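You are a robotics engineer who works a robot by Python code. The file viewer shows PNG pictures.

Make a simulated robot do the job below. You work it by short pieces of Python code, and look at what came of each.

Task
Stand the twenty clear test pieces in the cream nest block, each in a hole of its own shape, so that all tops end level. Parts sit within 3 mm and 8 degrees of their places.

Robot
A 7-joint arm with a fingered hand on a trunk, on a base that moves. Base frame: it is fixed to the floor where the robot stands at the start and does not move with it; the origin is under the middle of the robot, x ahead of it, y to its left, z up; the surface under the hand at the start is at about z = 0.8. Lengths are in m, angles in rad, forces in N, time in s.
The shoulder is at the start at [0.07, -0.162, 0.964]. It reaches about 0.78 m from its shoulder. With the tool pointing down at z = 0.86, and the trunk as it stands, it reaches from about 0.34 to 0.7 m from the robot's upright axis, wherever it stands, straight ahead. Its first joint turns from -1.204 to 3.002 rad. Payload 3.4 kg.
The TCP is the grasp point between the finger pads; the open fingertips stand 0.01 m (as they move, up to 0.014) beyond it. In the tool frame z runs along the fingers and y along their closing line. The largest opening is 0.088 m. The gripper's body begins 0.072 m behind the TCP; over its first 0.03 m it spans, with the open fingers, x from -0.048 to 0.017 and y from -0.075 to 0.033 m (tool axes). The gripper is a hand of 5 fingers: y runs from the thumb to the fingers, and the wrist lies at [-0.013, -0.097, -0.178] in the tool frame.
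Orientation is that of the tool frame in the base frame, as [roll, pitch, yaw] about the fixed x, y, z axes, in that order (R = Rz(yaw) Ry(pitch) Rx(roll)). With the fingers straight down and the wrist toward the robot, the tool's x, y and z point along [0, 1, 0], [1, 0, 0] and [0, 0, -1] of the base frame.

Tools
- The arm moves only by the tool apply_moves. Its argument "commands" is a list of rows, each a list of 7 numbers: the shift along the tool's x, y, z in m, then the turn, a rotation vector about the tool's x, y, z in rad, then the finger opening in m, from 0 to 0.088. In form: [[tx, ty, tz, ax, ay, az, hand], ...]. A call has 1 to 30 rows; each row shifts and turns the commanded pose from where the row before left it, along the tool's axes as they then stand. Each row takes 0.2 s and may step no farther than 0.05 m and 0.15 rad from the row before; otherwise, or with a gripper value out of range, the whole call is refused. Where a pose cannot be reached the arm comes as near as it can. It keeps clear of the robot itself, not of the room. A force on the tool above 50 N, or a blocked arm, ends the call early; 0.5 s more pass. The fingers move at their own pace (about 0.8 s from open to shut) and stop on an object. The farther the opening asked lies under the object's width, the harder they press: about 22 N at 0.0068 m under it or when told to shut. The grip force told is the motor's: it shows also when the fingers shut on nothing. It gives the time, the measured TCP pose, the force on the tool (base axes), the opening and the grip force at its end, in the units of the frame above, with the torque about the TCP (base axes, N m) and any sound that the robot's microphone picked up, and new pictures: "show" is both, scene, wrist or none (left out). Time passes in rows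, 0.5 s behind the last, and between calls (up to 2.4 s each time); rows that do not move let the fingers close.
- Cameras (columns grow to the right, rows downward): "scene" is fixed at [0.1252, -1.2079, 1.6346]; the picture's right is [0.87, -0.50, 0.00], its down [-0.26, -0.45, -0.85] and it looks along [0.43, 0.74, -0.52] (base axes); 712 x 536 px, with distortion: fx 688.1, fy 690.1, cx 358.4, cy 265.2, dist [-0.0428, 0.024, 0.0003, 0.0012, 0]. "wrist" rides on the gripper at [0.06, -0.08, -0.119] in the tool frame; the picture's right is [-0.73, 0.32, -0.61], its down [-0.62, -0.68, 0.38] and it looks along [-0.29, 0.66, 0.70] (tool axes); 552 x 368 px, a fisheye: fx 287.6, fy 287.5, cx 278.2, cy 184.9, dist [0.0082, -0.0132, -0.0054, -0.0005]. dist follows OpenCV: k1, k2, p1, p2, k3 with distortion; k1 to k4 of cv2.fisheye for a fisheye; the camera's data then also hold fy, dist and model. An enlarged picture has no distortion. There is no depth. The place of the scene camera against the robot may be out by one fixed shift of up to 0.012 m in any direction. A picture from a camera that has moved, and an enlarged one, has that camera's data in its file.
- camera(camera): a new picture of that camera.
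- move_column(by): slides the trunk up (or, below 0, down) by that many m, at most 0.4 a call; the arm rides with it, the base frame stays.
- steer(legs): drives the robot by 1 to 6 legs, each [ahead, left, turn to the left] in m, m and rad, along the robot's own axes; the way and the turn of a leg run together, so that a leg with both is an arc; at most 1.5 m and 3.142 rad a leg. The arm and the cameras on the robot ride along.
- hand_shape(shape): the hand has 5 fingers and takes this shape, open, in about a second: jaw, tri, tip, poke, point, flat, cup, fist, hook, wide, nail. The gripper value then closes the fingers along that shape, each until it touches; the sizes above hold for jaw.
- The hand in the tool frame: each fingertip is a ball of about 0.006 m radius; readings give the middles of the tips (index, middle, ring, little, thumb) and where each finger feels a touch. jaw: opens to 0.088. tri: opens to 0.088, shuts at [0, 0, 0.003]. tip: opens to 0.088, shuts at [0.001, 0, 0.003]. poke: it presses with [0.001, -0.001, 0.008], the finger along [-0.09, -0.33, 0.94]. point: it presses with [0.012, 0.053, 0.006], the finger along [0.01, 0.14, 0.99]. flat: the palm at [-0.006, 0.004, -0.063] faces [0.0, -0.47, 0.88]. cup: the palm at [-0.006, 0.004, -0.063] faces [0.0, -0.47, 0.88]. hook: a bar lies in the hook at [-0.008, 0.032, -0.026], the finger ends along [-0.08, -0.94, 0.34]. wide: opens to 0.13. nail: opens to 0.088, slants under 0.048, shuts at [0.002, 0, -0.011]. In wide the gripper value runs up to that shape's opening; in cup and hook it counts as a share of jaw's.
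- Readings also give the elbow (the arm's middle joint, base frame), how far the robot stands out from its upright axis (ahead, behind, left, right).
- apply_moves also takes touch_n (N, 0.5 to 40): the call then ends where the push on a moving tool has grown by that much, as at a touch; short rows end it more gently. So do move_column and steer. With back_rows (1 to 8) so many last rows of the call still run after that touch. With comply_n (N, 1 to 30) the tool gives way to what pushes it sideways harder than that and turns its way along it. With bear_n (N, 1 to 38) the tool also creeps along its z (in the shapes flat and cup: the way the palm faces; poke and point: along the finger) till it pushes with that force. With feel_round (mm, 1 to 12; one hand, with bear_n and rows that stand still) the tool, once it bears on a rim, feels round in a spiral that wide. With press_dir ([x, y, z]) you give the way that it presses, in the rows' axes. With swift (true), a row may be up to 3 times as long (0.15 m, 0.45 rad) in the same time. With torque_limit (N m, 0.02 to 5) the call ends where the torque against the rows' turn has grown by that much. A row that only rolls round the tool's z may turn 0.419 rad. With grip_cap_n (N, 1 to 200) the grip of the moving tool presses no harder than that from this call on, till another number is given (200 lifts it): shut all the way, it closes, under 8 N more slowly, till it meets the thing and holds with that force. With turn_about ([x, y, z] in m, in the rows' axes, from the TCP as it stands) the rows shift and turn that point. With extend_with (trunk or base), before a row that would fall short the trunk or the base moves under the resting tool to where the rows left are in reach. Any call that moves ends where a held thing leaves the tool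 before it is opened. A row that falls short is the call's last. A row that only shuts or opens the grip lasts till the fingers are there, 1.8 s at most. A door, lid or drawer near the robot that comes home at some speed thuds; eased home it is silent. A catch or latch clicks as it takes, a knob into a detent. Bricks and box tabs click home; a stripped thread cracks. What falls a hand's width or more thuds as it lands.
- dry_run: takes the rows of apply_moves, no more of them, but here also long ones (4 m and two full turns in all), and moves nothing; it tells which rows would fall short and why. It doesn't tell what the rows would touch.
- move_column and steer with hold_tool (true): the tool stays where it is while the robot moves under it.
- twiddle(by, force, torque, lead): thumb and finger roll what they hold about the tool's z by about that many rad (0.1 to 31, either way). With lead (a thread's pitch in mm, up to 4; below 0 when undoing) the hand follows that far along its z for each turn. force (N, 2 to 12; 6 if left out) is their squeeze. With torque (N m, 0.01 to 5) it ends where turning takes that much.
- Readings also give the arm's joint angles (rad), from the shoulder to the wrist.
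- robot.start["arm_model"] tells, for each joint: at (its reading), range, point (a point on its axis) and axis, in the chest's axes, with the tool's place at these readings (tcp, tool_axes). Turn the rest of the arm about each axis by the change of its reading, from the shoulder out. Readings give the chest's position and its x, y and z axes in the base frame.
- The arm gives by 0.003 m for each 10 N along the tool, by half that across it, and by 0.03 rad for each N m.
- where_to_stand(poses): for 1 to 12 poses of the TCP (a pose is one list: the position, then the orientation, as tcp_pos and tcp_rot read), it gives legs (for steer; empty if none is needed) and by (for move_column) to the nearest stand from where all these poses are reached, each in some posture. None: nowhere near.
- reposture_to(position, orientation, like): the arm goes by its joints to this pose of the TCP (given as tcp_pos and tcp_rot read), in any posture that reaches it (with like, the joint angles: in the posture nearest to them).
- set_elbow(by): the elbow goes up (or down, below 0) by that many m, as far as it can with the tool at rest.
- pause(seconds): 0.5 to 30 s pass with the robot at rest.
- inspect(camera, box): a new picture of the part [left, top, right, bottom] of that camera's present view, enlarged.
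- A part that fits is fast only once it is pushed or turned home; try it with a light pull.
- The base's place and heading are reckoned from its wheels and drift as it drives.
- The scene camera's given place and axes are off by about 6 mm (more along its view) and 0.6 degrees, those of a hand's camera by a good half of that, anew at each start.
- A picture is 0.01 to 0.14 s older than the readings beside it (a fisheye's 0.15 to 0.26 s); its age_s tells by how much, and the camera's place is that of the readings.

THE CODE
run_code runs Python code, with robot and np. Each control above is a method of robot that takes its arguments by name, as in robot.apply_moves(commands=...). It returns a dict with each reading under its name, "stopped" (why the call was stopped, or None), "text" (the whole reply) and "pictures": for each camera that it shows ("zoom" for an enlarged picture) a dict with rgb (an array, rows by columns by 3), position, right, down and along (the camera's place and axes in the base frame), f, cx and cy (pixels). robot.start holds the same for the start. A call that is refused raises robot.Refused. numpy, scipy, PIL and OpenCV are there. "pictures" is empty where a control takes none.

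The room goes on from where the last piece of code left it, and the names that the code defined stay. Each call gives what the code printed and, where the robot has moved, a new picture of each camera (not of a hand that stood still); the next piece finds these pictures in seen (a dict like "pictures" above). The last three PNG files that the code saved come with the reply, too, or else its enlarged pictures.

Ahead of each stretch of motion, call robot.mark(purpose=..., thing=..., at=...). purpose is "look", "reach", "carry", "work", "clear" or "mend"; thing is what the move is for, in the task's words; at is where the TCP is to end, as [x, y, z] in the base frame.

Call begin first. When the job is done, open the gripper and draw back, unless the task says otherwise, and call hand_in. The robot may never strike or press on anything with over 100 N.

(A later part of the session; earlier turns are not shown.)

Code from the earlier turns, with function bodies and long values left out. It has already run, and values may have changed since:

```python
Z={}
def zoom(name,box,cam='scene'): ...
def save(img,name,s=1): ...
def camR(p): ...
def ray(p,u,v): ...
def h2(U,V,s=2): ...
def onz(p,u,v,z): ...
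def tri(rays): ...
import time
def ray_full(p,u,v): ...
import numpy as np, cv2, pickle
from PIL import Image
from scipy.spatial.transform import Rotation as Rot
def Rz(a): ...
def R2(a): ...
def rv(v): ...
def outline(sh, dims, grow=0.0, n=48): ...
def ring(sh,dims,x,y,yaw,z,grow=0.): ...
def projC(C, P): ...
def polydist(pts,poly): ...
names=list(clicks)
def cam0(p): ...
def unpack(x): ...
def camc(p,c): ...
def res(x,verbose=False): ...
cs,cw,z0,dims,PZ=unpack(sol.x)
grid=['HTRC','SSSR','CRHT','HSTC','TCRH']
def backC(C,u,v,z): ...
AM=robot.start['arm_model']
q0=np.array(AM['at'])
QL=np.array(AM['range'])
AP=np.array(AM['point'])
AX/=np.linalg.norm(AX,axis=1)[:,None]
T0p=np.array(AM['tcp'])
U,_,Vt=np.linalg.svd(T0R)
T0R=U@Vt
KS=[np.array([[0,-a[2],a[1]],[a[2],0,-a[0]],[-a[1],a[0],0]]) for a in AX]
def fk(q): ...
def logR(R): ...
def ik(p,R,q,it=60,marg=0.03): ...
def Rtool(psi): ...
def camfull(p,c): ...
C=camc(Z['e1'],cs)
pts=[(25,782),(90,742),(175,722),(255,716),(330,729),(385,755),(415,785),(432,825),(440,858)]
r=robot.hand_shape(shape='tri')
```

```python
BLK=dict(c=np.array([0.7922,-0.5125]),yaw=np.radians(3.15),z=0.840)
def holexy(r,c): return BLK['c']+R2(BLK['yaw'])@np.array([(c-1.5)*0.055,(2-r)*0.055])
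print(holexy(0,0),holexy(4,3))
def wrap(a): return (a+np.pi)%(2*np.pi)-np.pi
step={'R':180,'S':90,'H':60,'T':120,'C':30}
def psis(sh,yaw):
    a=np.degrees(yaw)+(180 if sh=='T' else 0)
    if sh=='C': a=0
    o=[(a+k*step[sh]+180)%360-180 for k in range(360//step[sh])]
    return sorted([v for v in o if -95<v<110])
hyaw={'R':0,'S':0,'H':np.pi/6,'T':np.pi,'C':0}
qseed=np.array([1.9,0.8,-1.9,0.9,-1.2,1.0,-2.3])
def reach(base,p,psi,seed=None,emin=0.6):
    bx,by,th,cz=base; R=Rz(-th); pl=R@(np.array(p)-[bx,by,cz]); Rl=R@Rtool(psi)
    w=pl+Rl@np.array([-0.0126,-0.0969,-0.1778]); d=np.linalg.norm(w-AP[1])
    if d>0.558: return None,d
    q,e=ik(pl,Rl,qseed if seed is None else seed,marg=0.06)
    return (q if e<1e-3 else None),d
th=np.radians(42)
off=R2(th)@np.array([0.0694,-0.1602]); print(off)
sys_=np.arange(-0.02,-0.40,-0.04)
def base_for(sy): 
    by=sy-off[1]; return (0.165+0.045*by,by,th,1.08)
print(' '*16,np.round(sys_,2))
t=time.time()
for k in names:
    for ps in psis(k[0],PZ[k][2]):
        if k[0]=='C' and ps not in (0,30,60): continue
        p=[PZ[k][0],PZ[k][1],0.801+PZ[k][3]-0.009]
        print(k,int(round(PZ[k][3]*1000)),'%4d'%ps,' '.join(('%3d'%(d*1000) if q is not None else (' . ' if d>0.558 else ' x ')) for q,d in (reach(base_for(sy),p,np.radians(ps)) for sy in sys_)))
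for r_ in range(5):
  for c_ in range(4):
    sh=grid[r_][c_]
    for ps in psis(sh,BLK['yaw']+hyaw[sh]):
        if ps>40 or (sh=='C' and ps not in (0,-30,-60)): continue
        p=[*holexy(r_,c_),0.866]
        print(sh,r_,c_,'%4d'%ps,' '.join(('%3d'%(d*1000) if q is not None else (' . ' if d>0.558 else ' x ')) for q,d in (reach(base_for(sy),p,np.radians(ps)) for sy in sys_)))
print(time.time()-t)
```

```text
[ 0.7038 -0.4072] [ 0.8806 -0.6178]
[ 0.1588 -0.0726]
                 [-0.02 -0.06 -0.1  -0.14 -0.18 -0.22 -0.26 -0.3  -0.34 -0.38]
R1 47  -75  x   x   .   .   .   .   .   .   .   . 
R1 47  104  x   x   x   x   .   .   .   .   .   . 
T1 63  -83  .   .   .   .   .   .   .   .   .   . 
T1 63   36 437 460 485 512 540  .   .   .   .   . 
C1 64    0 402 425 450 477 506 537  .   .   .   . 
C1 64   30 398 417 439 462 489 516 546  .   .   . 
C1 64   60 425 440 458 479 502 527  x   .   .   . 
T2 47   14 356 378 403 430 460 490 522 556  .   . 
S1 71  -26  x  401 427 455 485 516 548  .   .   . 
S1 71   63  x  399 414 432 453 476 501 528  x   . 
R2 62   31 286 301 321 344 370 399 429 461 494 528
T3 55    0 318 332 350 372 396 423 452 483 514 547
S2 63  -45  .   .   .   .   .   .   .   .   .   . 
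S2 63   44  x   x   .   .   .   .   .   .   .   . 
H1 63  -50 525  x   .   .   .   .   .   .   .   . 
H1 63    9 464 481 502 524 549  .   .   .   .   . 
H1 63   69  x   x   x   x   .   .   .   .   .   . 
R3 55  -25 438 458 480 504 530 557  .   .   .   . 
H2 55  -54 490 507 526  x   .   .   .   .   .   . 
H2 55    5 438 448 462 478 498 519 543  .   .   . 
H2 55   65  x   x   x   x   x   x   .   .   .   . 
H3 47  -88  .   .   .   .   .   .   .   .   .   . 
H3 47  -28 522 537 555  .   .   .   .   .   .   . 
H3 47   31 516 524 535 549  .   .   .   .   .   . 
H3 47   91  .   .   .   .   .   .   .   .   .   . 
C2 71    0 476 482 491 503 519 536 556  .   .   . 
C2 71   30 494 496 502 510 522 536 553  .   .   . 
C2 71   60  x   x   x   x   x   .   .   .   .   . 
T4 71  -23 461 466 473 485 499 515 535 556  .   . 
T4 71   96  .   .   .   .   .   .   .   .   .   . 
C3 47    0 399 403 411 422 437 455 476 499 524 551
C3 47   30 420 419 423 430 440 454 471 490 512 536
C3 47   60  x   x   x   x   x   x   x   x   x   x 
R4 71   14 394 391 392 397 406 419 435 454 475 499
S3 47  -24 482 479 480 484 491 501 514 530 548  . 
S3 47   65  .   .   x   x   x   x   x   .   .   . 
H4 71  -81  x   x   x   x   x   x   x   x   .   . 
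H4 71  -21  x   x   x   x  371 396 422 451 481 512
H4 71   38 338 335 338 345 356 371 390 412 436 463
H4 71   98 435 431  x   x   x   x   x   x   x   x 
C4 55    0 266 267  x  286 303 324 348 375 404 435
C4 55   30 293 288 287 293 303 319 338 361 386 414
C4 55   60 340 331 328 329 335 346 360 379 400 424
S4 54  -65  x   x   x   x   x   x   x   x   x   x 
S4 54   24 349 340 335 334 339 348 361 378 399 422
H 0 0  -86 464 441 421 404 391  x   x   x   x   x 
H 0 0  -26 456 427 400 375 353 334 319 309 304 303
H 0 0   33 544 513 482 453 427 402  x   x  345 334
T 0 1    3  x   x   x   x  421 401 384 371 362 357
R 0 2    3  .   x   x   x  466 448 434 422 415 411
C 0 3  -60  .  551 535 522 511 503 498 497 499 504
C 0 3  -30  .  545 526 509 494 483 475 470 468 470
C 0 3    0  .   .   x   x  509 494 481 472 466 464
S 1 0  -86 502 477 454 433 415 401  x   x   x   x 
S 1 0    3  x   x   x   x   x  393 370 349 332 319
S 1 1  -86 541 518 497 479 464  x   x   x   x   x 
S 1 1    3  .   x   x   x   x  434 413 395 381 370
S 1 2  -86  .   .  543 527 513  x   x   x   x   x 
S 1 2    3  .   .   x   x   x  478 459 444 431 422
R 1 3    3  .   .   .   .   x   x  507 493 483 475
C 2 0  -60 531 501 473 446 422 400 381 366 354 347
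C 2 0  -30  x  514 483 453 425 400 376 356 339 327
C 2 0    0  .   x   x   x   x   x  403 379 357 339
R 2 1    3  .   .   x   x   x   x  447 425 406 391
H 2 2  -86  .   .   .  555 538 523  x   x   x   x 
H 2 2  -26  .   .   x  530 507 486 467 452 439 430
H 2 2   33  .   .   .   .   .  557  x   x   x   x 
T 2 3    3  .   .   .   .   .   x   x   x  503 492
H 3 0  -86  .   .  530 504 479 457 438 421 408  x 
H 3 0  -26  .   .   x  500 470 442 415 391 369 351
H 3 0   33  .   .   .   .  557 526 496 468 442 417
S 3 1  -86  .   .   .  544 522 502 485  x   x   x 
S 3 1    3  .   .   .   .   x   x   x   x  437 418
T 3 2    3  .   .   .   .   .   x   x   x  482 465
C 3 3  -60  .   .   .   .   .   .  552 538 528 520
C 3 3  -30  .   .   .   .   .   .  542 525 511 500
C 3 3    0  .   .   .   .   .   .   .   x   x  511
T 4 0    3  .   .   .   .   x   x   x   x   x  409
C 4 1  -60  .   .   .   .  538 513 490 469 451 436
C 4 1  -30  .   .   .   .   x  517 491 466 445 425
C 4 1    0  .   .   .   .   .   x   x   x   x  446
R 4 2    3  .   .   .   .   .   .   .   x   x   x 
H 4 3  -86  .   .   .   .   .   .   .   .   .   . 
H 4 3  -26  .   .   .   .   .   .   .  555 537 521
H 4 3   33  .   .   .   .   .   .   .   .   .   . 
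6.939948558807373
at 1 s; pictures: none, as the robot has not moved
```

```python
# near-analytic IK over the elbow swivel
def rotax(a,t):
    K=np.array([[0,-a[2],a[1]],[a[2],0,-a[0]],[-a[1],a[0],0]]); return np.eye(3)+np.sin(t)*K+(1-np.cos(t))*K@K
SH=AP[1]; WR=AP[5]; wt=T0R.T@(WR-T0p)
q4s=np.linspace(0.25,2.5,200); d4=np.array([np.linalg.norm(AP[3]+rotax(AX[3],a-q0[3])@(WR-AP[3])-SH) for a in q4s])
def three(R,a1,a2,a3):
    # R=rot(a1,t1)rot(a2,t2)rot(a3,t3)
    b=R@a3; A=a1@(a3-a2*(a2@a3)); B=a1@np.cross(a2,a3); Cc=a1@b-(a1@a2)*(a2@a3); r=np.hypot(A,B)
    if abs(Cc)>r: return []
    out=[]
    for s in (1,-1):
        t2=np.arctan2(B,A)+s*np.arccos(Cc/r); c=rotax(a2,t2)@a3
        t1=np.arctan2(a1@np.cross(c,b),c@b-(a1@c)*(a1@b)); M=(rotax(a1,t1)@rotax(a2,t2)).T@R
        out.append(np.array([t1,t2,logRz(M,a3)]))
    return out
def logRz(M,a):
    u=np.cross(a,[1,0,0.]);u/=np.linalg.norm(u); v=M@u; return np.arctan2(a@np.cross(u,v),u@v)
def frame(a,b):
    a=a/np.linalg.norm(a); b=b-a*(a@b); b/=np.linalg.norm(b); return np.c_[a,b,np.cross(a,b)]
mid=QL.mean(1)
def ikall(pl,Rl,sw=np.radians(np.arange(-120,121,10))):
    w=pl+Rl@wt; v=w-SH; d=np.linalg.norm(v)
    if d>d4[0]: return [],d
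    q4=np.interp(-d,-d4,q4s); R4=rotax(AX[3],q4-q0[3]); w0=AP[3]+R4@(WR-AP[3])-SH
    F0=frame(w0,AP[3]-SH); out=[]
    for s in sw:
        Rs=rotax(v/d,s)@frame(v,np.array([0,0,1.]))@F0.T
        for a in three(Rs,AX[0],AX[1],AX[2]):
            qa=mid[:3]+wrap(a+q0[:3]-mid[:3])
            if (qa<QL[:3,0]).any() or (qa>QL[:3,1]).any(): continue
            for b in three((Rs@R4).T@Rl@T0R.T,AX[4],AX[5],AX[6]):
                qb=wrap(b+q0[4:]); q=np.r_[qa,q4,qb]; m=np.minimum(q-QL[:,0],QL[:,1]-q); m[3]=9
                if qb[1]>0: out.append((s,q,m.min(),int(m.argmin())))
    return out,d
def local(base,p,psi):
    bx,by,th,cz=base; R=Rz(-th); return R@(np.array(p)-[bx,by,cz]),R@Rtool(psi)
o,d=ikall(T0p,T0R); print([(round(np.degrees(s)),np.round(q,2),round(m,2)) for s,q,m,j in o if m>-0.1])
def bestm(base,p,psi):
    o,d=ikall(*local(base,p,psi),sw=np.radians(np.arange(-30,106,15)))
    o=[a for a in o if a[1][1]<1.45]
    return (max(o,key=lambda a:a[2]) if o else None),d
def mkbase(sy,th,cz):
    off=R2(th)@SH[:2]; by=sy-off[1]; return (0.165+0.045*by,by,th,cz)
tests=[('R1',104.6,-0.02),('R1',-75.4,0.0),('S2',45,0.02),('H3',31.5,-0.04),('H3',-28.5,-0.04)]
htests=[((0,1),3,-0.1),((2,3),3,-0.3),((4,2),3,-0.32),((4,0),3,-0.3),((4,3),-27,-0.36),((1,2),3,-0.18),((1,3),3,-0.26)]
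for thd in (0,15,25,35):
  for cz in (1.05,1.15,1.25):
    s=''
    for k,ps,sy in tests:
        b,d=bestm(mkbase(sy,np.radians(thd),cz),[PZ[k][0],PZ[k][1],0.792+PZ[k][3]],np.radians(ps)); s+=' %3d:'%(d*1000)+('%5.2f/%d'%(b[2],b[3]+1) if b else '   --  ')
    s+=' |'
    for h,ps,sy in htests:
        b,d=bestm(mkbase(sy,np.radians(thd),cz),[*holexy(*h),0.866],np.radians(ps)); s+=' %3d:'%(d*1000)+('%5.2f/%d'%(b[2],b[3]+1) if b else '   --  ')
    print(thd,cz,s)
```

```text
[(-40, array([ 2.79, -0.34,  2.49,  1.27,  0.79,  1.18,  2.64]), np.float64(0.06)), (40, array([ 2.81,  0.37, -2.57,  1.27, -0.75,  1.16, -2.72]), np.float64(0.0)), (50, array([ 2.75,  0.45, -2.39,  1.27, -0.91,  1.24, -2.64]), np.float64(0.17)), (60, array([ 2.67,  0.51, -2.21,  1.27, -1.06,  1.33, -2.57]), np.float64(0.08)), (70, array([ 2.57,  0.56, -2.02,  1.27, -1.21,  1.43, -2.52]), np.float64(-0.02))]
0 1.05  550: 0.32/6 561:-0.44/6 600:   --   601:   --   607:   --   | 533: 0.19/3 594:   --   594:   --   521: 0.19/3 606:   --   568: 0.38/7 584:   --  
0 1.15  565: 0.30/6 576:   --   611:   --   615:   --   621:   --   | 543: 0.34/7 604:   --   604:   --   532: 0.37/7 615:   --   578:   --   594:   --  
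0 1.25  596:   --   607:   --   638:   --   644:   --   650:   --   | 572: 0.72/7 629:   --   629:   --   560: 0.71/7 640:   --   605:   --   620:   --  
15 1.05  514: 0.43/3 531:-0.12/6 563: 0.20/3 564: 0.15/7 571: 0.31/6 | 503: 0.34/3 559: 0.10/7 563: 0.32/7 493: 0.41/3 571: 0.18/7 536: 0.22/3 549: 0.12/3
15 1.15  530: 0.51/6 547:-0.12/6 575:   --   578:   --   586:   --   | 514: 0.14/3 569: 0.28/7 573:   --   505: 0.19/3 581:   --   546: 0.26/7 559: 0.18/3
15 1.25  564: 0.48/6 579:   --   604:   --   609:   --   616:   --   | 544: 0.48/7 596:   --   599:   --   535: 0.54/7 607:   --   574:   --   586:   --  
25 1.05  494: 0.48/6 515:-0.23/6 543: 0.07/7 543:-0.05/7 551: 0.27/6 | 487: 0.51/3 540: 0.23/3 545: 0.32/3 478: 0.50/6 551: 0.44/7 518: 0.37/3 530: 0.24/3
25 1.15  511: 0.58/6 531:-0.10/6 556: 0.18/3 558: 0.10/7 566: 0.43/6 | 499: 0.27/3 550: 0.09/3 556: 0.41/7 490: 0.34/3 562: 0.42/7 529: 0.14/3 540: 0.05/3
25 1.25  546: 0.60/6 565:-0.02/6 585:   --   590:   --   598:   --   | 529: 0.71/7 578:   --   583:   --   521: 0.46/7 589:   --   558: 0.61/3 568: 0.42/7
35 1.05  478: 0.52/6 503:-0.22/6 527:-0.02/7 526: 0.08/7 535: 0.25/6 | 474: 0.53/6 525: 0.37/3 532: 0.52/3 467: 0.49/6 536: 0.29/7 505: 0.55/3 514: 0.38/3
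35 1.15  496: 0.63/6 519:-0.09/6 540: 0.00/7 542: 0.01/7 550: 0.38/6 | 486: 0.44/3 535: 0.13/3 542: 0.19/3 479: 0.54/3 546: 0.58/7 516: 0.28/3 525: 0.15/3
35 1.25  531: 0.68/6 553: 0.00/6 570: 0.35/7 574:   --   583:   --   | 517: 0.17/7 564: 0.42/7 570: 0.82/7 510: 0.25/7 574:   --   545: 0.61/7 554: 0.23/7
at 1 s; pictures: none, as the robot has not moved
```

```python
def ikall(pl,Rl,sw=np.radians(np.arange(-120,121,10)),fam=-1):
    w=pl+Rl@wt; v=w-SH; d=np.linalg.norm(v)
    if d>d4[0]: return [],d
    q4=np.interp(-d,-d4,q4s); R4=rotax(AX[3],q4-q0[3]); w0=AP[3]+R4@(WR-AP[3])-SH
    F0=frame(w0,AP[3]-SH); out=[]
    for s in sw:
        Rs=rotax(v/d,s)@frame(v,np.array([0,0,1.]))@F0.T
        for a in three(Rs,AX[0],AX[1],AX[2]):
            qa=mid[:3]+wrap(a+q0[:3]-mid[:3])
            if (qa<QL[:3,0]).any() or (qa>QL[:3,1]).any(): continue
            for b in three((Rs@R4).T@Rl@T0R.T,AX[4],AX[5],AX[6]):
                qb=wrap(b+q0[4:]); q=np.r_[qa,q4,qb]; m=np.minimum(q-QL[:,0],QL[:,1]-q); m[3]=9
                if qb[1]*fam>0: out.append((s,q,m.min(),int(m.argmin())))
    return out,d
def bestm(base,p,psi,fam=-1):
    o,d=ikall(*local(base,p,psi),sw=np.radians(np.arange(15,121,15)),fam=fam)
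    o=[a for a in o if a[1][1]<1.45 and a[1][2]<0 and a[1][4]*fam<0]
    return (max(o,key=lambda a:a[2]) if o else None),d
for fam in (-1,1):
 for thd in (25,32,40):
  for cz in (1.0,1.07,1.14):
    s=''
    for k,ps,sy in tests:
        b,d=bestm(mkbase(sy,np.radians(thd),cz),[PZ[k][0],PZ[k][1],0.792+PZ[k][3]],np.radians(ps),fam); s+=' %3d:'%(d*1000)+('%5.2f/%d'%(b[2],b[3]+1) if b else '   --  ')
    s+=' |'
    for h,ps,sy in htests:
        b,d=bestm(mkbase(sy,np.radians(thd),cz),[*holexy(*h),0.866],np.radians(ps),fam); s+=' %3d:'%(d*1000)+('%5.2f/%d'%(b[2],b[3]+1) if b else '   --  ')
    print(fam,thd,cz,s)
```

```text
-1 25 1.0  493: 0.41/6 514:-0.16/6 544: 0.55/6 542: 0.58/6 551: 0.21/6 | 489:   --   542: 0.42/6 547: 0.40/6 480:   --   553: 0.41/3 520: 0.13/6 531: 0.42/6
-1 25 1.07  496: 0.50/6 517:-0.20/6 544: 0.66/6 544: 0.69/6 553: 0.30/6 | 488:   --   541: 0.57/3 546: 0.51/6 479:   --   552: 0.56/6 519: 0.39/6 530: 0.53/6
-1 25 1.14  508: 0.57/6 529:-0.11/6 553: 0.73/3 556: 0.77/3 564: 0.41/6 | 497:   --   549: 0.76/6 554: 0.71/6 488:   --   560: 0.67/6 527: 0.64/6 538: 0.77/6
-1 32 1.0  482: 0.44/6 505:-0.29/6 532: 0.56/6 530: 0.59/6 539: 0.19/6 | 480:   --   531: 0.42/6 537:   --   472:   --   542: 0.33/6 510:   --   520: 0.41/6
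-1 32 1.07  485: 0.54/6 508:-0.19/6 533: 0.68/6 532: 0.70/3 541: 0.28/6 | 479:   --   529: 0.53/6 536:   --   470:   --   541: 0.48/3 509:   --   519: 0.38/6
-1 32 1.14  497: 0.61/6 520:-0.11/6 542: 0.74/3 544: 0.78/3 552: 0.38/6 | 487:   --   537: 0.77/6 544:   --   480:   --   549: 0.66/6 517:   --   527: 0.78/6
-1 40 1.0  471: 0.47/6 497:-0.29/6 521: 0.57/6 518: 0.54/3 528: 0.18/6 | 471:   --   520:   --   528:   --   464:   --   532:   --   501:   --   510:   --  
-1 40 1.07  474: 0.57/6 499:-0.18/6 522: 0.67/3 521: 0.67/3 530: 0.26/6 | 470:   --   519:   --   527:   --   463:   --   530:   --   500:   --   508:   --  
-1 40 1.14  487: 0.64/6 512:-0.10/6 531: 0.75/3 533: 0.81/6 542: 0.35/6 | 479:   --   527:   --   535:   --   472:   --   538: 0.54/6 508:   --   517:   --  
1 25 1.0  493: 0.41/6 514:-0.16/6 544: 0.07/7 542:-0.04/7 551: 0.21/6 | 489:   --   542:-0.08/7 547: 0.15/7 480:   --   553: 0.39/7 520:-0.02/7 531:-0.06/7
1 25 1.07  496: 0.50/6 517:-0.20/6 544: 0.08/7 544:-0.04/7 553: 0.30/6 | 488:   --   541:-0.04/7 546: 0.20/7 479:   --   552: 0.45/7 519:-0.04/7 530:-0.05/7
1 25 1.14  508: 0.57/6 529:-0.11/6 553: 0.17/7 556: 0.07/7 564: 0.41/6 | 497:   --   549: 0.04/3 554: 0.39/7 488:   --   560: 0.44/7 527: 0.09/3 538:-0.09/7
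1 32 1.0  482: 0.44/6 505:-0.29/6 532:-0.01/7 530: 0.03/7 539: 0.19/6 | 480:   --   531:-0.10/7 537:   --   472:   --   542: 0.33/6 510:   --   520:-0.01/7
1 32 1.07  485: 0.54/6 508:-0.19/6 533:-0.02/7 532: 0.04/7 541: 0.28/6 | 479:   --   529:-0.09/7 536:   --   470:   --   541: 0.48/3 509:   --   519: 0.01/7
1 32 1.14  497: 0.61/6 520:-0.11/6 542: 0.04/7 544:-0.02/7 552: 0.38/6 | 487:   --   537:-0.06/7 544:   --   480:   --   549: 0.55/7 517:   --   527:-0.01/7
1 40 1.0  471: 0.47/6 497:-0.29/6 521: 0.01/7 518: 0.10/7 528: 0.18/6 | 471:   --   520:   --   528:   --   464:   --   532:   --   501:   --   510:   --  
1 40 1.07  474: 0.57/6 499:-0.18/6 522: 0.03/7 521: 0.13/7 530: 0.26/6 | 470:   --   519:   --   527:   --   463:   --   530:   --   500:   --   508:   --  
1 40 1.14  487: 0.64/6 512:-0.10/6 531:-0.00/7 533: 0.10/7 542: 0.35/6 | 479:   --   527:   --   535:   --   472:   --   538: 0.54/6 508:   --   517:   --
at 1 s; pictures: none, as the robot has not moved
```

```python
def bestm(base,p,psi,fam=-1):
    o,d=ikall(*local(base,p,psi),sw=np.radians(np.arange(20,111,15)),fam=fam)
    o=[a for a in o if a[1][1]<1.35 and a[1][4]*fam<0]
    return (max(o,key=lambda a:a[2]) if o else None),d
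stations=[(-0.02,28),(-0.08,28),(-0.14,28),(-0.20,28),(-0.24,28),(-0.28,28),(-0.32,28),(-0.36,28)]
def cell(st,p,ps):
    b,d=bestm(mkbase(st[0],np.radians(st[1]),1.07),p,np.radians(ps))
    if d>0.56: return '    .    '
    return ' %3d:'%(d*1000)+('%4.1f'%b[2] if b else '  --')
print(' '*11,stations)
for k in names:
    for ps in psis(k[0],PZ[k][2]):
        if (k[0]=='C' and ps not in (-30,0,30)) or ps<-60 or (ps>70 and k!='R1'): continue
        print(k,int(round(PZ[k][3]*1000)),'%4d'%ps,''.join(cell(st,[PZ[k][0],PZ[k][1],0.792+PZ[k][3]],ps) for st in stations))
for r_ in range(5):
  for c_ in range(4):
    sh=grid[r_][c_]
    for ps in psis(sh,BLK['yaw']+hyaw[sh]):
        if ps>10 or ps<-60 or (sh=='C' and ps not in (-30,)): continue
        print(sh,r_,c_,'%4d'%ps,''.join(cell(st,[*holexy(r_,c_),0.866],ps) for st in stations))
```

```text
[(-0.02, 28), (-0.08, 28), (-0.14, 28), (-0.2, 28), (-0.24, 28), (-0.28, 28), (-0.32, 28), (-0.36, 28)]
R1 47  104  491: 0.5 518: 0.5 551: 0.4    .        .        .        .        .    
T1 63   36  454: 0.5 488: 0.5 526: 0.5    .        .        .        .        .    
C1 64  -30  450: 0.1 488: 0.1 531: 0.1    .        .        .        .        .    
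C1 64    0  419: 0.3 453: 0.2 492: 0.3 535: 0.3    .        .        .        .    
C1 64   30  416: 0.4 444: 0.5 478: 0.5 517: 0.5 545: 0.5    .        .        .    
T2 47   14  372: 0.3 405: 0.3 444: 0.3 488: 0.3 518: 0.3 550: 0.3    .        .    
S1 71  -26  394: 0.1 429: 0.1 469: 0.1 513: 0.1 544: 0.1    .        .        .    
S1 71   63  408: 0.7 425: 0.7 450: 0.6 481: 0.6 504: 0.6 530: 0.6 557: 0.5    .    
R2 62   31  304: 0.3 328: 0.3 360: 0.4 399: 0.4 427: 0.4 457: 0.4 489: 0.4 522: 0.4
T3 55    0  336: 0.2 358: 0.2 388: 0.2 424: 0.2 451: 0.3 480: 0.3 511: 0.3 542: 0.3
S2 63  -45     .        .        .        .        .        .        .        .    
S2 63   44  555: 0.6    .        .        .        .        .        .        .    
H1 63  -50  542: 0.0    .        .        .        .        .        .        .    
H1 63    9  482: 0.4 509: 0.5 541: 0.5    .        .        .        .        .    
H1 63   69  532: 0.5 550: 0.5    .        .        .        .        .        .    
R3 55  -25  456: 0.1 485: 0.2 519: 0.2 558: 0.2    .        .        .        .    
H2 55  -54  508: 0.1 534: 0.0    .        .        .        .        .        .    
H2 55    5  457: 0.4 473: 0.4 496: 0.5 525: 0.5 547: 0.5    .        .        .    
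H2 55   65  518: 0.5 524: 0.6 537: 0.6 556: 0.5    .        .        .        .    
H3 47  -28  540: 0.3    .        .        .        .        .        .        .    
H3 47   31  535: 0.7 548: 0.6    .        .        .        .        .        .    
C2 71  -30  508: 0.3 524: 0.2 545: 0.2    .        .        .        .        .    
C2 71    0  496: 0.4 506: 0.4 522: 0.5 545: 0.5    .        .        .        .    
C2 71   30  514: 0.6 518: 0.6 530: 0.6 547: 0.6    .        .        .        .    
T4 71  -23  481: 0.3 489: 0.3 504: 0.3 525: 0.2 543: 0.3    .        .        .    
C3 47  -30  427: 0.2 442: 0.1 463: 0.1 491: 0.2 513: 0.2 536: 0.2    .        .    
C3 47    0  418: 0.4 425: 0.3 440: 0.4 463: 0.4 482: 0.4 503: 0.4 527: 0.4 552: 0.4
C3 47   30  439: 0.7 440: 0.6 449: 0.6 465: 0.6 480: 0.5 498: 0.5 518: 0.5 540: 0.5
R4 71   14  414: 0.2 411: 0.5 417: 0.4 431: 0.4 445: 0.4 462: 0.4 481: 0.5 503: 0.5
S3 47  -24  501: 0.4 499: 0.4 503: 0.4 515: 0.3 526: 0.3 540: 0.3 557: 0.3    .    
S3 47   65     .        .        .        .        .        .        .        .    
H4 71  -21  329:-0.1 344: 0.0 368: 0.1 399: 0.2 424: 0.1 451: 0.1 479: 0.1 509: 0.1
H4 71   38  357: 0.2 356: 0.5 364: 0.5 381: 0.5 398: 0.5 417: 0.4 440: 0.5 465: 0.5
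C4 55  -30  291:-0.4 304:-0.1 328: 0.0 361: 0.1 386: 0.1 413: 0.0 443: 0.1 474: 0.1
C4 55    0  285:-0.1 288: 0.1 303: 0.2 329: 0.1 351: 0.1 376: 0.2 403: 0.2 432: 0.3
C4 55   30  311: 0.2 305: 0.1 311: 0.4 328: 0.3 345: 0.3 365: 0.4 388: 0.4 414: 0.4
S4 54   24  367: 0.2 355: 0.2 353: 0.3 361: 0.4 372: 0.4 387: 0.4 405: 0.4 426: 0.4
H 0 0  -26  469: 0.2 427: 0.2 390: 0.0 360: 0.0 344: 0.1 332:-0.2 325:-0.3 322:-0.4
T 0 1    3  538: 0.3 497: 0.3 460: 0.3 428: 0.2 410: 0.2 396: 0.1 385: 0.1 378: 0.0
R 0 2    3     .     536:  -- 502: 0.3 474: 0.3 459: 0.2 446: 0.2 437: 0.2 432: 0.5
C 0 3  -30     .     552: 0.4 527: 0.2 507: 0.4 498: 0.3 491: 0.3 488: 0.2 488: 0.3
S 1 0    3  552: 0.2 505: 0.2 461: 0.2 421: 0.2 397: 0.2 375: 0.2 357: 0.1 343: 0.1
S 1 1    3     .     538: 0.3 497: 0.3 461: 0.3 440: 0.2 421: 0.2 406: 0.2 394: 0.1
S 1 2    3     .        .     537:  -- 504: 0.3 485: 0.3 469: 0.3 456: 0.2 445: 0.2
R 1 3    3     .        .        .     550: 0.6 533: 0.4 518: 0.6 507: 0.6 498: 0.6
C 2 0  -30  557: 0.3 510: 0.2 466: 0.2 427: 0.1 403: 0.0 382: 0.0 365: 0.1 351: 0.0
R 2 1    3     .        .     538: 0.3 498: 0.3 474: 0.3 452: 0.3 433: 0.2 416: 0.2
H 2 2  -26     .        .     545:  -- 513:  -- 494: 0.2 477: 0.1 464: 0.1 453:-0.0
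T 2 3    3     .        .        .        .        .     544: 0.6 528: 0.6 516: 0.6
H 3 0  -26     .     559:  -- 512: 0.2 469: 0.2 442: 0.2 418: 0.1 396: 0.0 377: 0.1
S 3 1    3     .        .        .     538:  -- 512: 0.3 487: 0.3 464: 0.3 444: 0.2
T 3 2    3     .        .        .        .     551:  -- 529:  -- 509: 0.3 491: 0.3
C 3 3  -30     .        .        .        .        .     551: 0.5 536: 0.5 524: 0.4
T 4 0    3     .        .        .     549: 0.3 519: 0.2 489: 0.2 462: 0.3 436: 0.3
C 4 1  -30     .        .        .     544: 0.1 518: 0.3 494: 0.2 471: 0.2 452: 0.1
R 4 2    3     .        .        .        .        .        .     542:  -- 521:  --
H 4 3  -26     .        .        .        .        .        .        .     547: 0.5
at 1 s; pictures: none, as the robot has not moved
```

```python
C=camc(Z['e4'],cs)
print('skirting',backC(C,*h2(985,385,1.5),0),backC(C,*h2(585,530,1.5),0))
cur=r
def toolT(rd): return Rot.from_euler('xyz',rd['tcp_rot']).as_matrix(),np.array(rd['tcp_pos'])
def draw(img,uv,s,col=(255,0,0),closed=True):
    p=((np.asarray(uv)+.5)*s-.5)*16
    cv2.polylines(img,[p.round().astype(np.int32)],closed,col,1,cv2.LINE_AA,4)
def big(p,s): return np.ascontiguousarray(np.array(Image.fromarray(p['rgb']).resize((int(p['rgb'].shape[1]*s),int(p['rgb'].shape[0]*s)),Image.BICUBIC)))
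def ballring(C,c,rad,n=40):
    d=c-C[1]; L=np.linalg.norm(d); F=frame(d,C[0][:,1]); t=np.arange(n)*2*np.pi/n
    return c-d/L*rad*rad/L+rad*np.sqrt(1-(rad/L)**2)*(np.cos(t)[:,None]*F[:,1]+np.sin(t)[:,None]*F[:,2])
zoom('f_s',[222,152,305,212]); zoom('f_w1',[262,135,332,205],'wrist'); zoom('f_w2',[200,275,280,355],'wrist')
Rt,pt=toolT(cur); tips=np.array(cur['fingertips'])@Rt.T+pt
ims=[]
for n,c in (('f_s',cs),('f_w1',cw),('f_w2',cw)):
    im=big(Z[n],2 if n=='f_s' else 1.3); s=2 if n=='f_s' else 1.3
    im=(255*(im/255.)**0.6).astype(np.uint8)
    for tp in tips:
        for cc,col in ((np.zeros(6),(0,255,0)),(c,(255,0,0))):
            C=camc(Z[n],cc); draw(im,projC(C,ballring(C,tp,0.006)),s,col)
    ims.append(im)
save(ims[0],'a.png'); save(np.hstack(ims[1:]),'b.png')
```

```text
skirting [0.4681 0.4105 0.    ] [0.2061 0.4202 0.    ]
at 1 s; pictures: a.png, b.png
```

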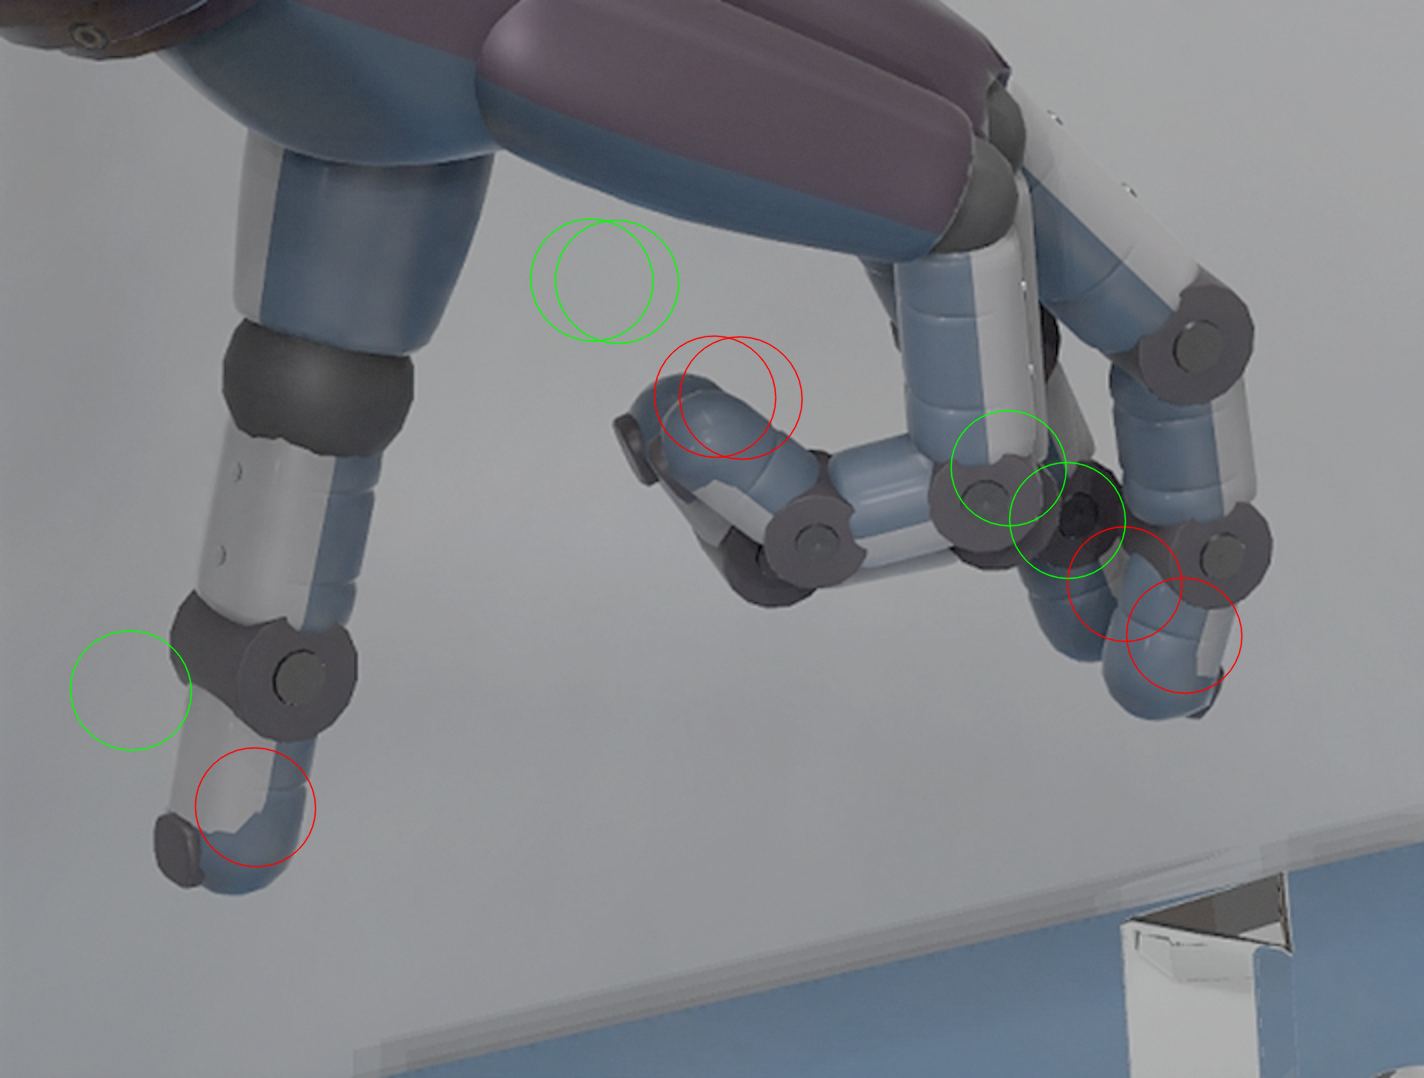

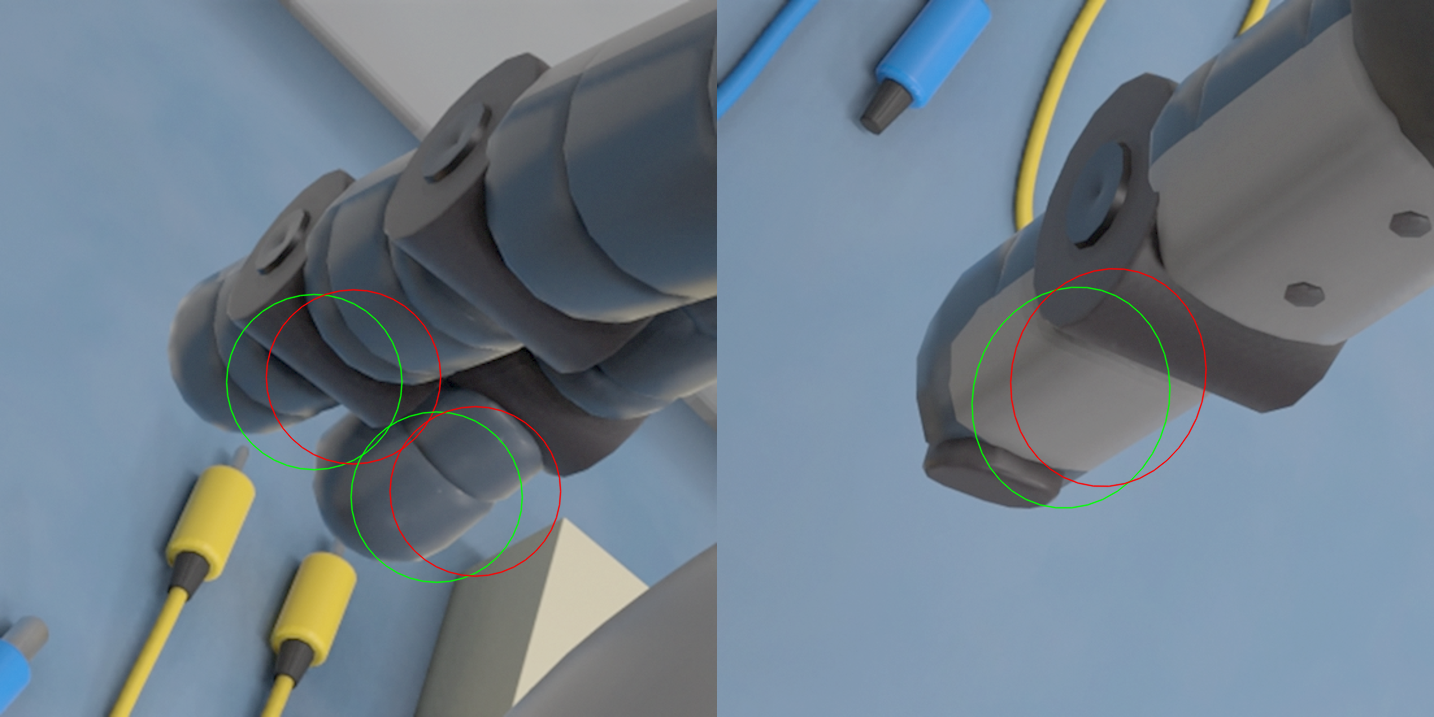

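```python
ba=r'''
from scipy.ndimage import map_coordinates, gaussian_filter
HY={'R':0.,'S':0.,'H':np.pi/6,'T':np.pi,'C':0.}
def unit_outline(sh):
    return outline(sh,dict(Rw=2,Rl=2,S=1,H=1,T=1,C=1))
UO={s:unit_outline(s) for s in 'RSHTC'}
def addpar(n,v,s,mean=None):
    PAR[n]=np.atleast_1d(np.array(v,float)).copy(); PRI[n]=(PAR[n].copy() if mean is None else np.array(mean,float),np.ones(len(PAR[n]))*s)
def halfd(sh):
    d=PAR['d'+sh]; return np.array([d[0],d[-1]])
def st_tf(k):
    s=PAR['st%d'%k]; R=rv(s[3:]); c=STC[k]; return R,c+s[:3]-R@c
def chain(V):
    # reported frame -> world, for things that ride on the hand
    n=PAR['pn%d'%V['pose']]; Rn=rv(n[3:]); tp=POSES[V['pose']]['p']; Rs,ts=st_tf(V['st'])
    return Rs@Rn,Rs@(tp+n[:3]-Rn@tp)+ts
def camV(V):
    p=V['pic']; R0=V['R0']; t0=np.array(p['position'],float)
    if V['cam']=='s':
        c=PAR['cs']; return (rv(c[3:])@R0,t0+c[:3],p['f'],p['cx'],p['cy'])
    c=PAR['cw']; A,b=chain(V); return (A@R0@rv(c[3:]),A@(t0+R0@c[:3])+b,p['f'],p['cx'],p['cy'])
def objpose(o):
    # shape, xy, yaw, z bottom, height
    if isinstance(o,tuple):
        b=PAR['blk']; sh=grid[o[0]][o[1]]; ij=np.array([o[1]-1.5,2.-o[0]])
        return sh,b[:2]+R2(b[2])@ij*b[4],b[2]+HY[sh],b[3],0.
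    p=PAR[o]; return o[0],p[:2],p[2],PAR['z0'][0],p[3]
def objX(o,U):
    # U rows: ux,uy,level (pieces: 0 bottom..1 top; holes: 0 inner rim, 1 outer rim)
    sh,xy,yaw,z,h=objpose(o); d=halfd(sh)
    if isinstance(o,tuple):
        hp=PAR['hole']; g=hp[0]+hp[1]*U[:,2]; loc=U[:,:2]*(d+g[:,None]); zz=z-hp[2]*(1-U[:,2])
    else: loc=U[:,:2]*d; zz=z+h*U[:,2]
    return np.c_[loc@R2(yaw).T+xy,zz]
def blockres(B):
    V=B['V']; C=camV(V); o=B['o']; J={}
    if o=='tip':
        A,b=chain(V); X=B['U']@A.T+b
    else: X=objX(o,B['U'])
    q=(X-C[1])@C[0]; uv=C[2]*q[:,:2]/q[:,2:]+[C[3],C[4]]; n=B['n']
    r=((uv-B['m'])*n).sum(1)/B['s']
    gq=C[2]*np.c_[n/q[:,2:],-(n*q[:,:2]).sum(1)/q[:,2]**2]; g=gq@C[0].T/B['s'][:,None]
    def rigid(P): return np.c_[g,np.cross(X-P,g)]
    if V['cam']=='s': J['cs']=-rigid(C[1]); sg=1 if o=='tip' else 0
    else:
        j=-rigid(C[1]); J['cw']=np.c_[j[:,:3]@C[0],j[:,3:]@C[0]]; sg=0 if o=='tip' else -1
    if sg:
        J['pn%d'%V['pose']]=sg*rigid(POSES[V['pose']]['p']); J['st%d'%V['st']]=sg*rigid(STC[V['st']])
    if o!='tip':
        U=B['U']; sh,xy,yaw,z,h=objpose(o); gl=g[:,:2]@R2(yaw); jd=gl*U[:,:2]
        J['d'+sh]=jd if sh=='R' else jd.sum(1)[:,None]
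        if isinstance(o,tuple):
            b=PAR['blk']; d=X[:,:2]-b[:2]
            J['blk']=np.c_[g[:,:2],d[:,0]*g[:,1]-d[:,1]*g[:,0],g[:,2],g[:,:2]@(xy-b[:2])/b[4]]
            J['hole']=np.c_[jd.sum(1),jd.sum(1)*U[:,2],-g[:,2]*(1-U[:,2])]
        else:
            d=X[:,:2]-xy; J[o]=np.c_[g[:,:2],d[:,0]*g[:,1]-d[:,1]*g[:,0],g[:,2]*U[:,2]]; J['z0']=g[:,2:]
    return r,J
def solve(blocks,free=None,it=5,k=1.5):
    free=list(PAR) if free is None else free; idx={};N=0
    for n in free: idx[n]=np.arange(N,N+len(PAR[n])); N+=len(PAR[n])
    for _ in range(it):
        H=np.zeros((N,N)); b=np.zeros(N)
        for n in free:
            m,s=PRI[n]; H[idx[n],idx[n]]+=1/s**2; b[idx[n]]+=(PAR[n]-m)/s**2
        for B in blocks:
            r,J=blockres(B); ks=[n for n in J if n in idx]
            if not ks: continue
            w=B.get('w',1.)/(1+(r/k)**2); Jm=np.hstack([J[n] for n in ks]); ii=np.concatenate([idx[n] for n in ks])
            H[np.ix_(ii,ii)]+=Jm.T@(Jm*w[:,None]); b[ii]+=Jm.T@(w*r)
        dx=-np.linalg.solve(H,b)
        for n in free: PAR[n]=PAR[n]+dx[idx[n]]
    cov=np.sqrt(np.diag(np.linalg.inv(H))); return {n:cov[idx[n]] for n in free}
def rimsamples(sh,per):
    O=UO[sh]; n=len(O)
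    if sh=='C':
        t=np.arange(per*5)*2*np.pi/(per*5); u=np.c_[np.cos(t),np.sin(t)]; return u,np.c_[-u[:,1],u[:,0]],u
    u=[];tg=[];nr=[]
    for i in range(n):
        a,b=O[i],O[(i+1)%n]; m=per if sh!='H' else max(3,per*2//3); d=(b-a)/np.linalg.norm(b-a)
        for t in np.linspace(.15,.85,m): u.append(a+t*(b-a)); tg.append(d); nr.append([d[1],-d[0]])
    return np.array(u),np.array(tg),np.array(nr)
def prism_samples(sh,cl,per=7):
    # cl: camera place in the piece's own frame; gives U, tangents, outward directions, silhouette flag
    u,tg,nr=rimsamples(sh,per); d=halfd(sh); front=((cl[:2]-u*d)*nr).sum(1)>0; z=np.zeros((len(u),1))
    U=[np.c_[u,z+1],np.c_[u,z][front]]; T=[np.c_[tg,z],np.c_[tg,z][front]]; S=[~front,np.ones(front.sum(),bool)]
    O=UO[sh]; v=O*d-cl[:2]; c=-cl[:2]; an=np.arctan2(c[0]*v[:,1]-c[1]*v[:,0],v@c)
    for i in (an.argmin(),an.argmax()):
        lv=np.linspace(.12,.9,per+2); U.append(np.c_[np.tile(O[i],(len(lv),1)),lv]); T.append(np.tile([0,0,1.],(len(lv),1))); S.append(np.ones(len(lv),bool))
    return np.vstack(U),np.vstack(T),np.concatenate(S)
def samples(V,o,per=7):
    C=camV(V); sh,xy,yaw,z,h=objpose(o); cl=Rz(-yaw)@(C[1]-[xy[0],xy[1],z])
    if isinstance(o,tuple):
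        u,tg,nr=rimsamples(sh,per); vv=cl[:2]-u*halfd(sh); hid=(vv*nr).sum(1)*PAR['hole'][2]>cl[2]*PAR['hole'][1]
        U=np.c_[u,hid*1.]; T=np.c_[tg,np.zeros(len(u))]; S=np.zeros(len(u),bool); cen=np.array([xy[0],xy[1],z])
    else: U,T,S=prism_samples(sh,cl,per); cen=np.array([xy[0],xy[1],z+h/2])
    X=objX(o,U)
    if ((X-C[1])@C[0][:,2]).min()<0.02: return None
    uv=projC(C,X); t=projC(C,X+1e-4*T@Rz(yaw).T)-uv; t/=np.linalg.norm(t,axis=1)[:,None]; n=np.c_[t[:,1],-t[:,0]]
    n*=np.sign(((uv-projC(C,cen))*n).sum(1))[:,None]
    Hh,Ww=V['pic']['rgb'].shape[:2]; ok=(uv[:,0]>8)&(uv[:,1]>8)&(uv[:,0]<Ww-8)&(uv[:,1]<Hh-8)
    if not ok.any(): return None
    ok&=~hidden(V,C,X,o)
    if ok.sum()<4: return None
    q=(X-C[1])@C[0]; sc=C[2]*np.linalg.norm(q,axis=1)/q[:,2]**2*1e-3
    return dict(U=U[ok],uv=uv[ok],n=n[ok],sil=S[ok],sc=sc[ok])
def segdist(c,X,a,b):
    # least distance of sight lines c->X to the segment a-b
    P=a+np.linspace(0,1,7)[:,None]*(b-a)-c; d=X-c; L=np.linalg.norm(d,axis=1); d=d/L[:,None]
    t=np.clip(d@P.T,0,L[:,None]); return np.linalg.norm(P[None]-t[...,None]*d[:,None],axis=2).min(1)
def hand_caps(tp):
    tp=np.array(tp); i,m,th=tp[0],tp[1],tp[4]
    return [(th,np.array([0,-.046,-.075]),.0105),(np.array([0,(th[1]-.046*1.5)/2.5,-.045]),np.array([0,-.046,-.085]),.015),
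      (i,i*.35+[.006,.034,-.028],.0085),(m,m*.35+[-.006,.036,-.028],.0085),(np.array([.008,.045,-.03]),np.array([.008,.02,-.07]),.011),
      (np.array([-.024,0,-.04]),np.array([-.028,.03,-.036]),.015),(np.array([-.015,.015,-.075]),np.array([-.012,-.06,-.11]),.032),(np.array([-.012,-.06,-.11]),np.array([-.013,-.097,-.178]),.042)]
def hidden(V,C,X,o):
    hid=np.zeros(len(X),bool); P=POSES[V['pose']]; A,b=chain(V); Rt=A@P['R']; pt=A@P['p']+b
    for a,e,rad in hand_caps(P['tips'])+P.get('extra',[]): hid|=segdist(C[1],X,Rt@a+pt,Rt@e+pt)<rad
    for k,(xy,z0,z1) in P['standing'].items():
        if k==o: continue
        hid|=segdist(C[1],X,np.r_[xy,z0+.005],np.r_[xy,z1-.004])<(.016 if k[0] in 'RT' else .0145)
    return hid
def gray(V):
    if 'G' not in V: V['G']=[gaussian_filter(V['pic']['rgb'][...,c].astype(np.float32),0.8) for c in range(3)]
    return V['G']
def profiles(V,uv,n,R):
    s=np.arange(-R-1,R+1.01,.5); t=np.c_[-n[:,1],n[:,0]]
    P=uv[:,None,None]+s[None,:,None,None]*n[:,None,None]+np.array([-2,-1,0,1,2.])[None,None,:,None]*t[:,None,None]
    I=np.stack([map_coordinates(G,[P[...,1],P[...,0]],order=1,mode='nearest').mean(2) for G in gray(V)],-1)
    D=I[:,2:]-I[:,:-2]; return s[1:-1],np.sqrt((D**2).mean(2)),D.mean(2)
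def findedges(V,S,win,hole):
    R=max(2.5,np.ceil(win*np.median(S['sc']))); s,M,D=profiles(V,S['uv'],S['n'],R); off=np.full(len(M),np.nan)
    if hole: M=np.maximum(D,0)
    for i in range(len(M)):
        m=M[i]; pk=np.where((m[1:-1]>=m[:-2])&(m[1:-1]>m[2:])&(m[1:-1]>(3 if hole else 1.6)))[0]+1
        if not len(pk): continue
        if S['sil'][i]: pk=pk[m[pk]>0.25*m[pk].max()]; j=pk[-1]
        else: j=pk[(m[pk]*np.exp(-.5*(s[pk]/R)**2)).argmax()]
        off[i]=s[j]+.5*.5*(m[j-1]-m[j+1])/(m[j-1]-2*m[j]+m[j+1])
    return off
def coarse(V,Ss,rng):
    G=gray(V); uv=np.vstack([S['uv'] for S in Ss]); n=np.vstack([S['n'] for S in Ss]); sc=np.median(np.concatenate([S['sc'] for S in Ss]))
    g=gaussian_filter(sum(G)/3,1.0); gy,gx=np.gradient(g); R=int(rng*sc); st=1.5 if R<40 else 2.5; a=np.arange(-R,R+.1,st); dx,dy=[v.ravel() for v in np.meshgrid(a,a)]
    Hh,Ww=g.shape; x=np.clip(np.rint(uv[:,0]+dx[:,None]).astype(int),0,Ww-1); y=np.clip(np.rint(uv[:,1]+dy[:,None]).astype(int),0,Hh-1)
    e=np.sqrt(np.minimum(np.maximum(np.abs(gx[y,x]*n[:,0]+gy[y,x]*n[:,1])-np.abs(gx[y,x]*n[:,1]-gy[y,x]*n[:,0]),0),12)).mean(1)
    j=e.argmax(); return np.array([dx[j],dy[j]]),sc,e[j]/np.median(e)
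def measure(V,objs=None,win=1.0,rng=0,each=False):
    P=POSES[V['pose']]; objs=(P['pieces']+P['holes']) if objs is None else objs
    Ss={o:samples(V,o) for o in objs}; Ss={o:S for o,S in Ss.items() if S is not None}; out=[]
    if not Ss: V['B']=[]; return []
    if rng and not each:
        sh,sc,q=coarse(V,list(Ss.values()),rng); V['shift']=(sh/sc,q)
        for S in Ss.values(): S['uv']=S['uv']+sh
    for o,S in Ss.items():
        if rng and each: S['uv']=S['uv']+coarse(V,[S],rng)[0]
        hole=isinstance(o,tuple); off=findedges(V,S,win,hole); ok=np.isfinite(off)
        if ok.sum()<4: continue
        sg=np.hypot(.45,S['sc'][ok]*(.07 if hole else .13))*np.where(S['sil'][ok]|hole,1,1.6)
        out.append(dict(V=V,o=o,U=S['U'][ok],n=S['n'][ok],m=(S['uv']+off[:,None]*S['n'])[ok],s=sg,sc=S['sc'][ok],w=.3))
    V['B']=out; return out
def newpose(rd):
    R,p=toolT(rd); i=len(POSES); stand={k:(PAR[k][:2].copy(),.80,.80+PAR[k][3]) for k in ONTRAY}
    stand.update({k:(objpose(h)[1],.84,.875) for k,h in PLACED.items()})
    POSES.append(dict(R=R,p=p,tips=rd['fingertips'],st=STATE['st'],standing=stand,pieces=list(ONTRAY),holes=[(a,b) for a in range(5) for b in range(4) if (a,b) not in PLACED.values()],rd={k:v for k,v in rd.items() if k!='pictures'}))
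    addpar('pn%d'%i,np.zeros(6),np.array([.0003]*3+[.0015]*3)); return i
def mkview(pic,cam,pose):
    V=dict(pic=pic,cam=cam,pose=pose,st=POSES[pose]['st'],R0=camR(pic),B=[]); VIEWS.append(V); return V
def stats(B):
    e=np.concatenate([blockres(b)[0]*b['s']/b['sc'] for b in B]); return len(e),round(float(np.median(np.abs(e))),3)
def overlay(V,s=2,objs=None,pts=True):
    im=big(V['pic'],s); C=camV(V); P=POSES[V['pose']]
    for o in (objs if objs is not None else [b['o'] for b in V['B']]):
        O=UO[objpose(o)[0]]
        for lv in (0,1): draw(im,projC(C,objX(o,np.c_[O,np.full(len(O),lv)])),s,(255,0,0))
    if pts:
        for b in V['B']:
            for m in b['m']: cv2.circle(im,tuple(int(round(v)) for v in (m+.5)*s-.5),1,(0,255,0),-1)
    return im
'''
open('ba.py','w').write(ba); exec(ba)
PAR={};PRI={};POSES=[];VIEWS=[];STC={0:np.zeros(3)};STATE=dict(st=0);ONTRAY=list(names);PLACED={}
addpar('cs',cs,np.array([.008]*3+[.008]*3),np.zeros(6))
Rw=camR(Z['w1']); addpar('cw',np.r_[Rw.T@cw[:3],Rw.T@cw[3:]],np.array([.003]*3+[.006]*3),np.zeros(6))
addpar('st0',np.zeros(6),1e-6); addpar('z0',z0,.01)
addpar('dR',[dims['Rw']/2,dims['Rl']/2],.001)
for s_ in 'SHTC': addpar('d'+s_,dims[s_],.001)
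for k in names: addpar(k,[PZ[k][0],PZ[k][1],wrap(PZ[k][2]) if k[0]!='C' else 0,PZ[k][3]],np.array([.02,.02,.1,.002]))
addpar('blk',[.7922,-.5125,np.radians(3.15),.840,.055],np.array([.02,.02,.05,.01,.001])); addpar('hole',[.00055,.00145,.00145],.0003)
p0=newpose(robot.start); p1=newpose(cur)
for n in ('t1','t2','t3','b1','b2','b3'): mkview(Z[n],'s',p0)
for n in ('w1','w2'): mkview(Z[n],'w',p0)
TIPB=[]
def tipobs(pic,cam,pose,obs,sig=0.8):
    V=dict(pic=pic,cam=cam,pose=pose,st=POSES[pose]['st'],R0=camR(pic)); P=POSES[pose]
    for i,uv in obs.items():
        X=P['R']@np.array(P['tips'][i])+P['p']; sc=pic['f']/np.linalg.norm(X-pic['position'])*1e-3
        TIPB.append(dict(V=V,o='tip',U=np.array([X,X]),n=np.eye(2),m=np.array([uv,uv]),s=np.ones(2)*sig*sc,sc=np.ones(2)*sc))
tipobs(Z['f_s'],'s',p1,{4:h2(238,835),1:h2(1160,663),0:h2(1087,604)})
tipobs(Z['f_w1'],'w',p1,{0:h2(254,347,1.3),1:h2(398,477,1.3)}); tipobs(Z['f_w2'],'w',p1,{4:h2(298,372,1.3)})
t=time.time()
for i,V in enumerate(VIEWS): measure(V,win=1.0,rng=3 if 3<=i<6 else 0)
def allB(): return [b for V in VIEWS for b in V['B']]+TIPB
solve(allB())
for V in VIEWS: measure(V,win=0.7)
sd=solve(allB()); print(time.time()-t)
for n in ('cs','cw','z0','blk','hole','dR','dS','dH','dT','dC','pn0'): print(n,PAR[n],sd[n])
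print([stats(V['B']) for V in VIEWS]); print([np.round(blockres(b)[0]*.8,1) for b in TIPB])
print({k:round(PAR[k][3]*1000,1) for k in names})
save(overlay(VIEWS[7],2),'a.png'); save(overlay(VIEWS[4],1.5),'b.png')
```

```text
1.7735035419464111
cs [-0.0078  0.0023  0.005   0.0088 -0.0013 -0.0005] [0.004  0.0042 0.002  0.0003 0.0003 0.0035]
cw [ 0.0044  0.0013 -0.0007  0.0008 -0.0075 -0.0001] [0.0005 0.0006 0.0008 0.0025 0.002  0.0027]
z0 [0.8057] [0.0014]
blk [ 0.8008 -0.508   0.0561  0.8362  0.0552] [0.0044 0.0047 0.0035 0.005  0.0004]
hole [0.0006 0.0014 0.0015] [0.0001 0.0002 0.0002]
dR [0.007 0.015] [0.     0.0001]
dS [0.0105] [0.]
dH [0.0115] [0.]
dT [0.0084] [0.]
dC [0.012] [0.0001]
pn0 [0.     0.0001 0.     0.0005 0.0003 0.0004] [0.0003 0.0003 0.0003 0.0015 0.0014 0.0015]
[(529, 0.171), (535, 0.152), (488, 0.109), (305, 0.024), (298, 0.023), (227, 0.02), (560, 0.202), (702, 0.195)]
[array([-0.9, -0.3]), array([-0.1, -0.4]), array([1.3, 0.3]), array([1.1, 1.2]), array([-0.4,  0.2]), array([ 0.1, -0.3])]
{'R1': np.float64(46.9), 'T1': np.float64(63.4), 'C1': np.float64(62.8), 'T2': np.float64(46.9), 'S1': np.float64(70.9), 'R2': np.float64(62.9), 'T3': np.float64(55.0), 'S2': np.float64(63.0), 'H1': np.float64(63.3), 'R3': np.float64(55.2), 'H2': np.float64(55.2), 'H3': np.float64(47.2), 'C2': np.float64(70.9), 'T4': np.float64(71.1), 'C3': np.float64(46.9), 'R4': np.float64(71.0), 'S3': np.float64(47.7), 'H4': np.float64(70.9), 'C4': np.float64(55.1), 'S4': np.float64(54.7)}
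at 1 s; pictures: a.png, b.png
```

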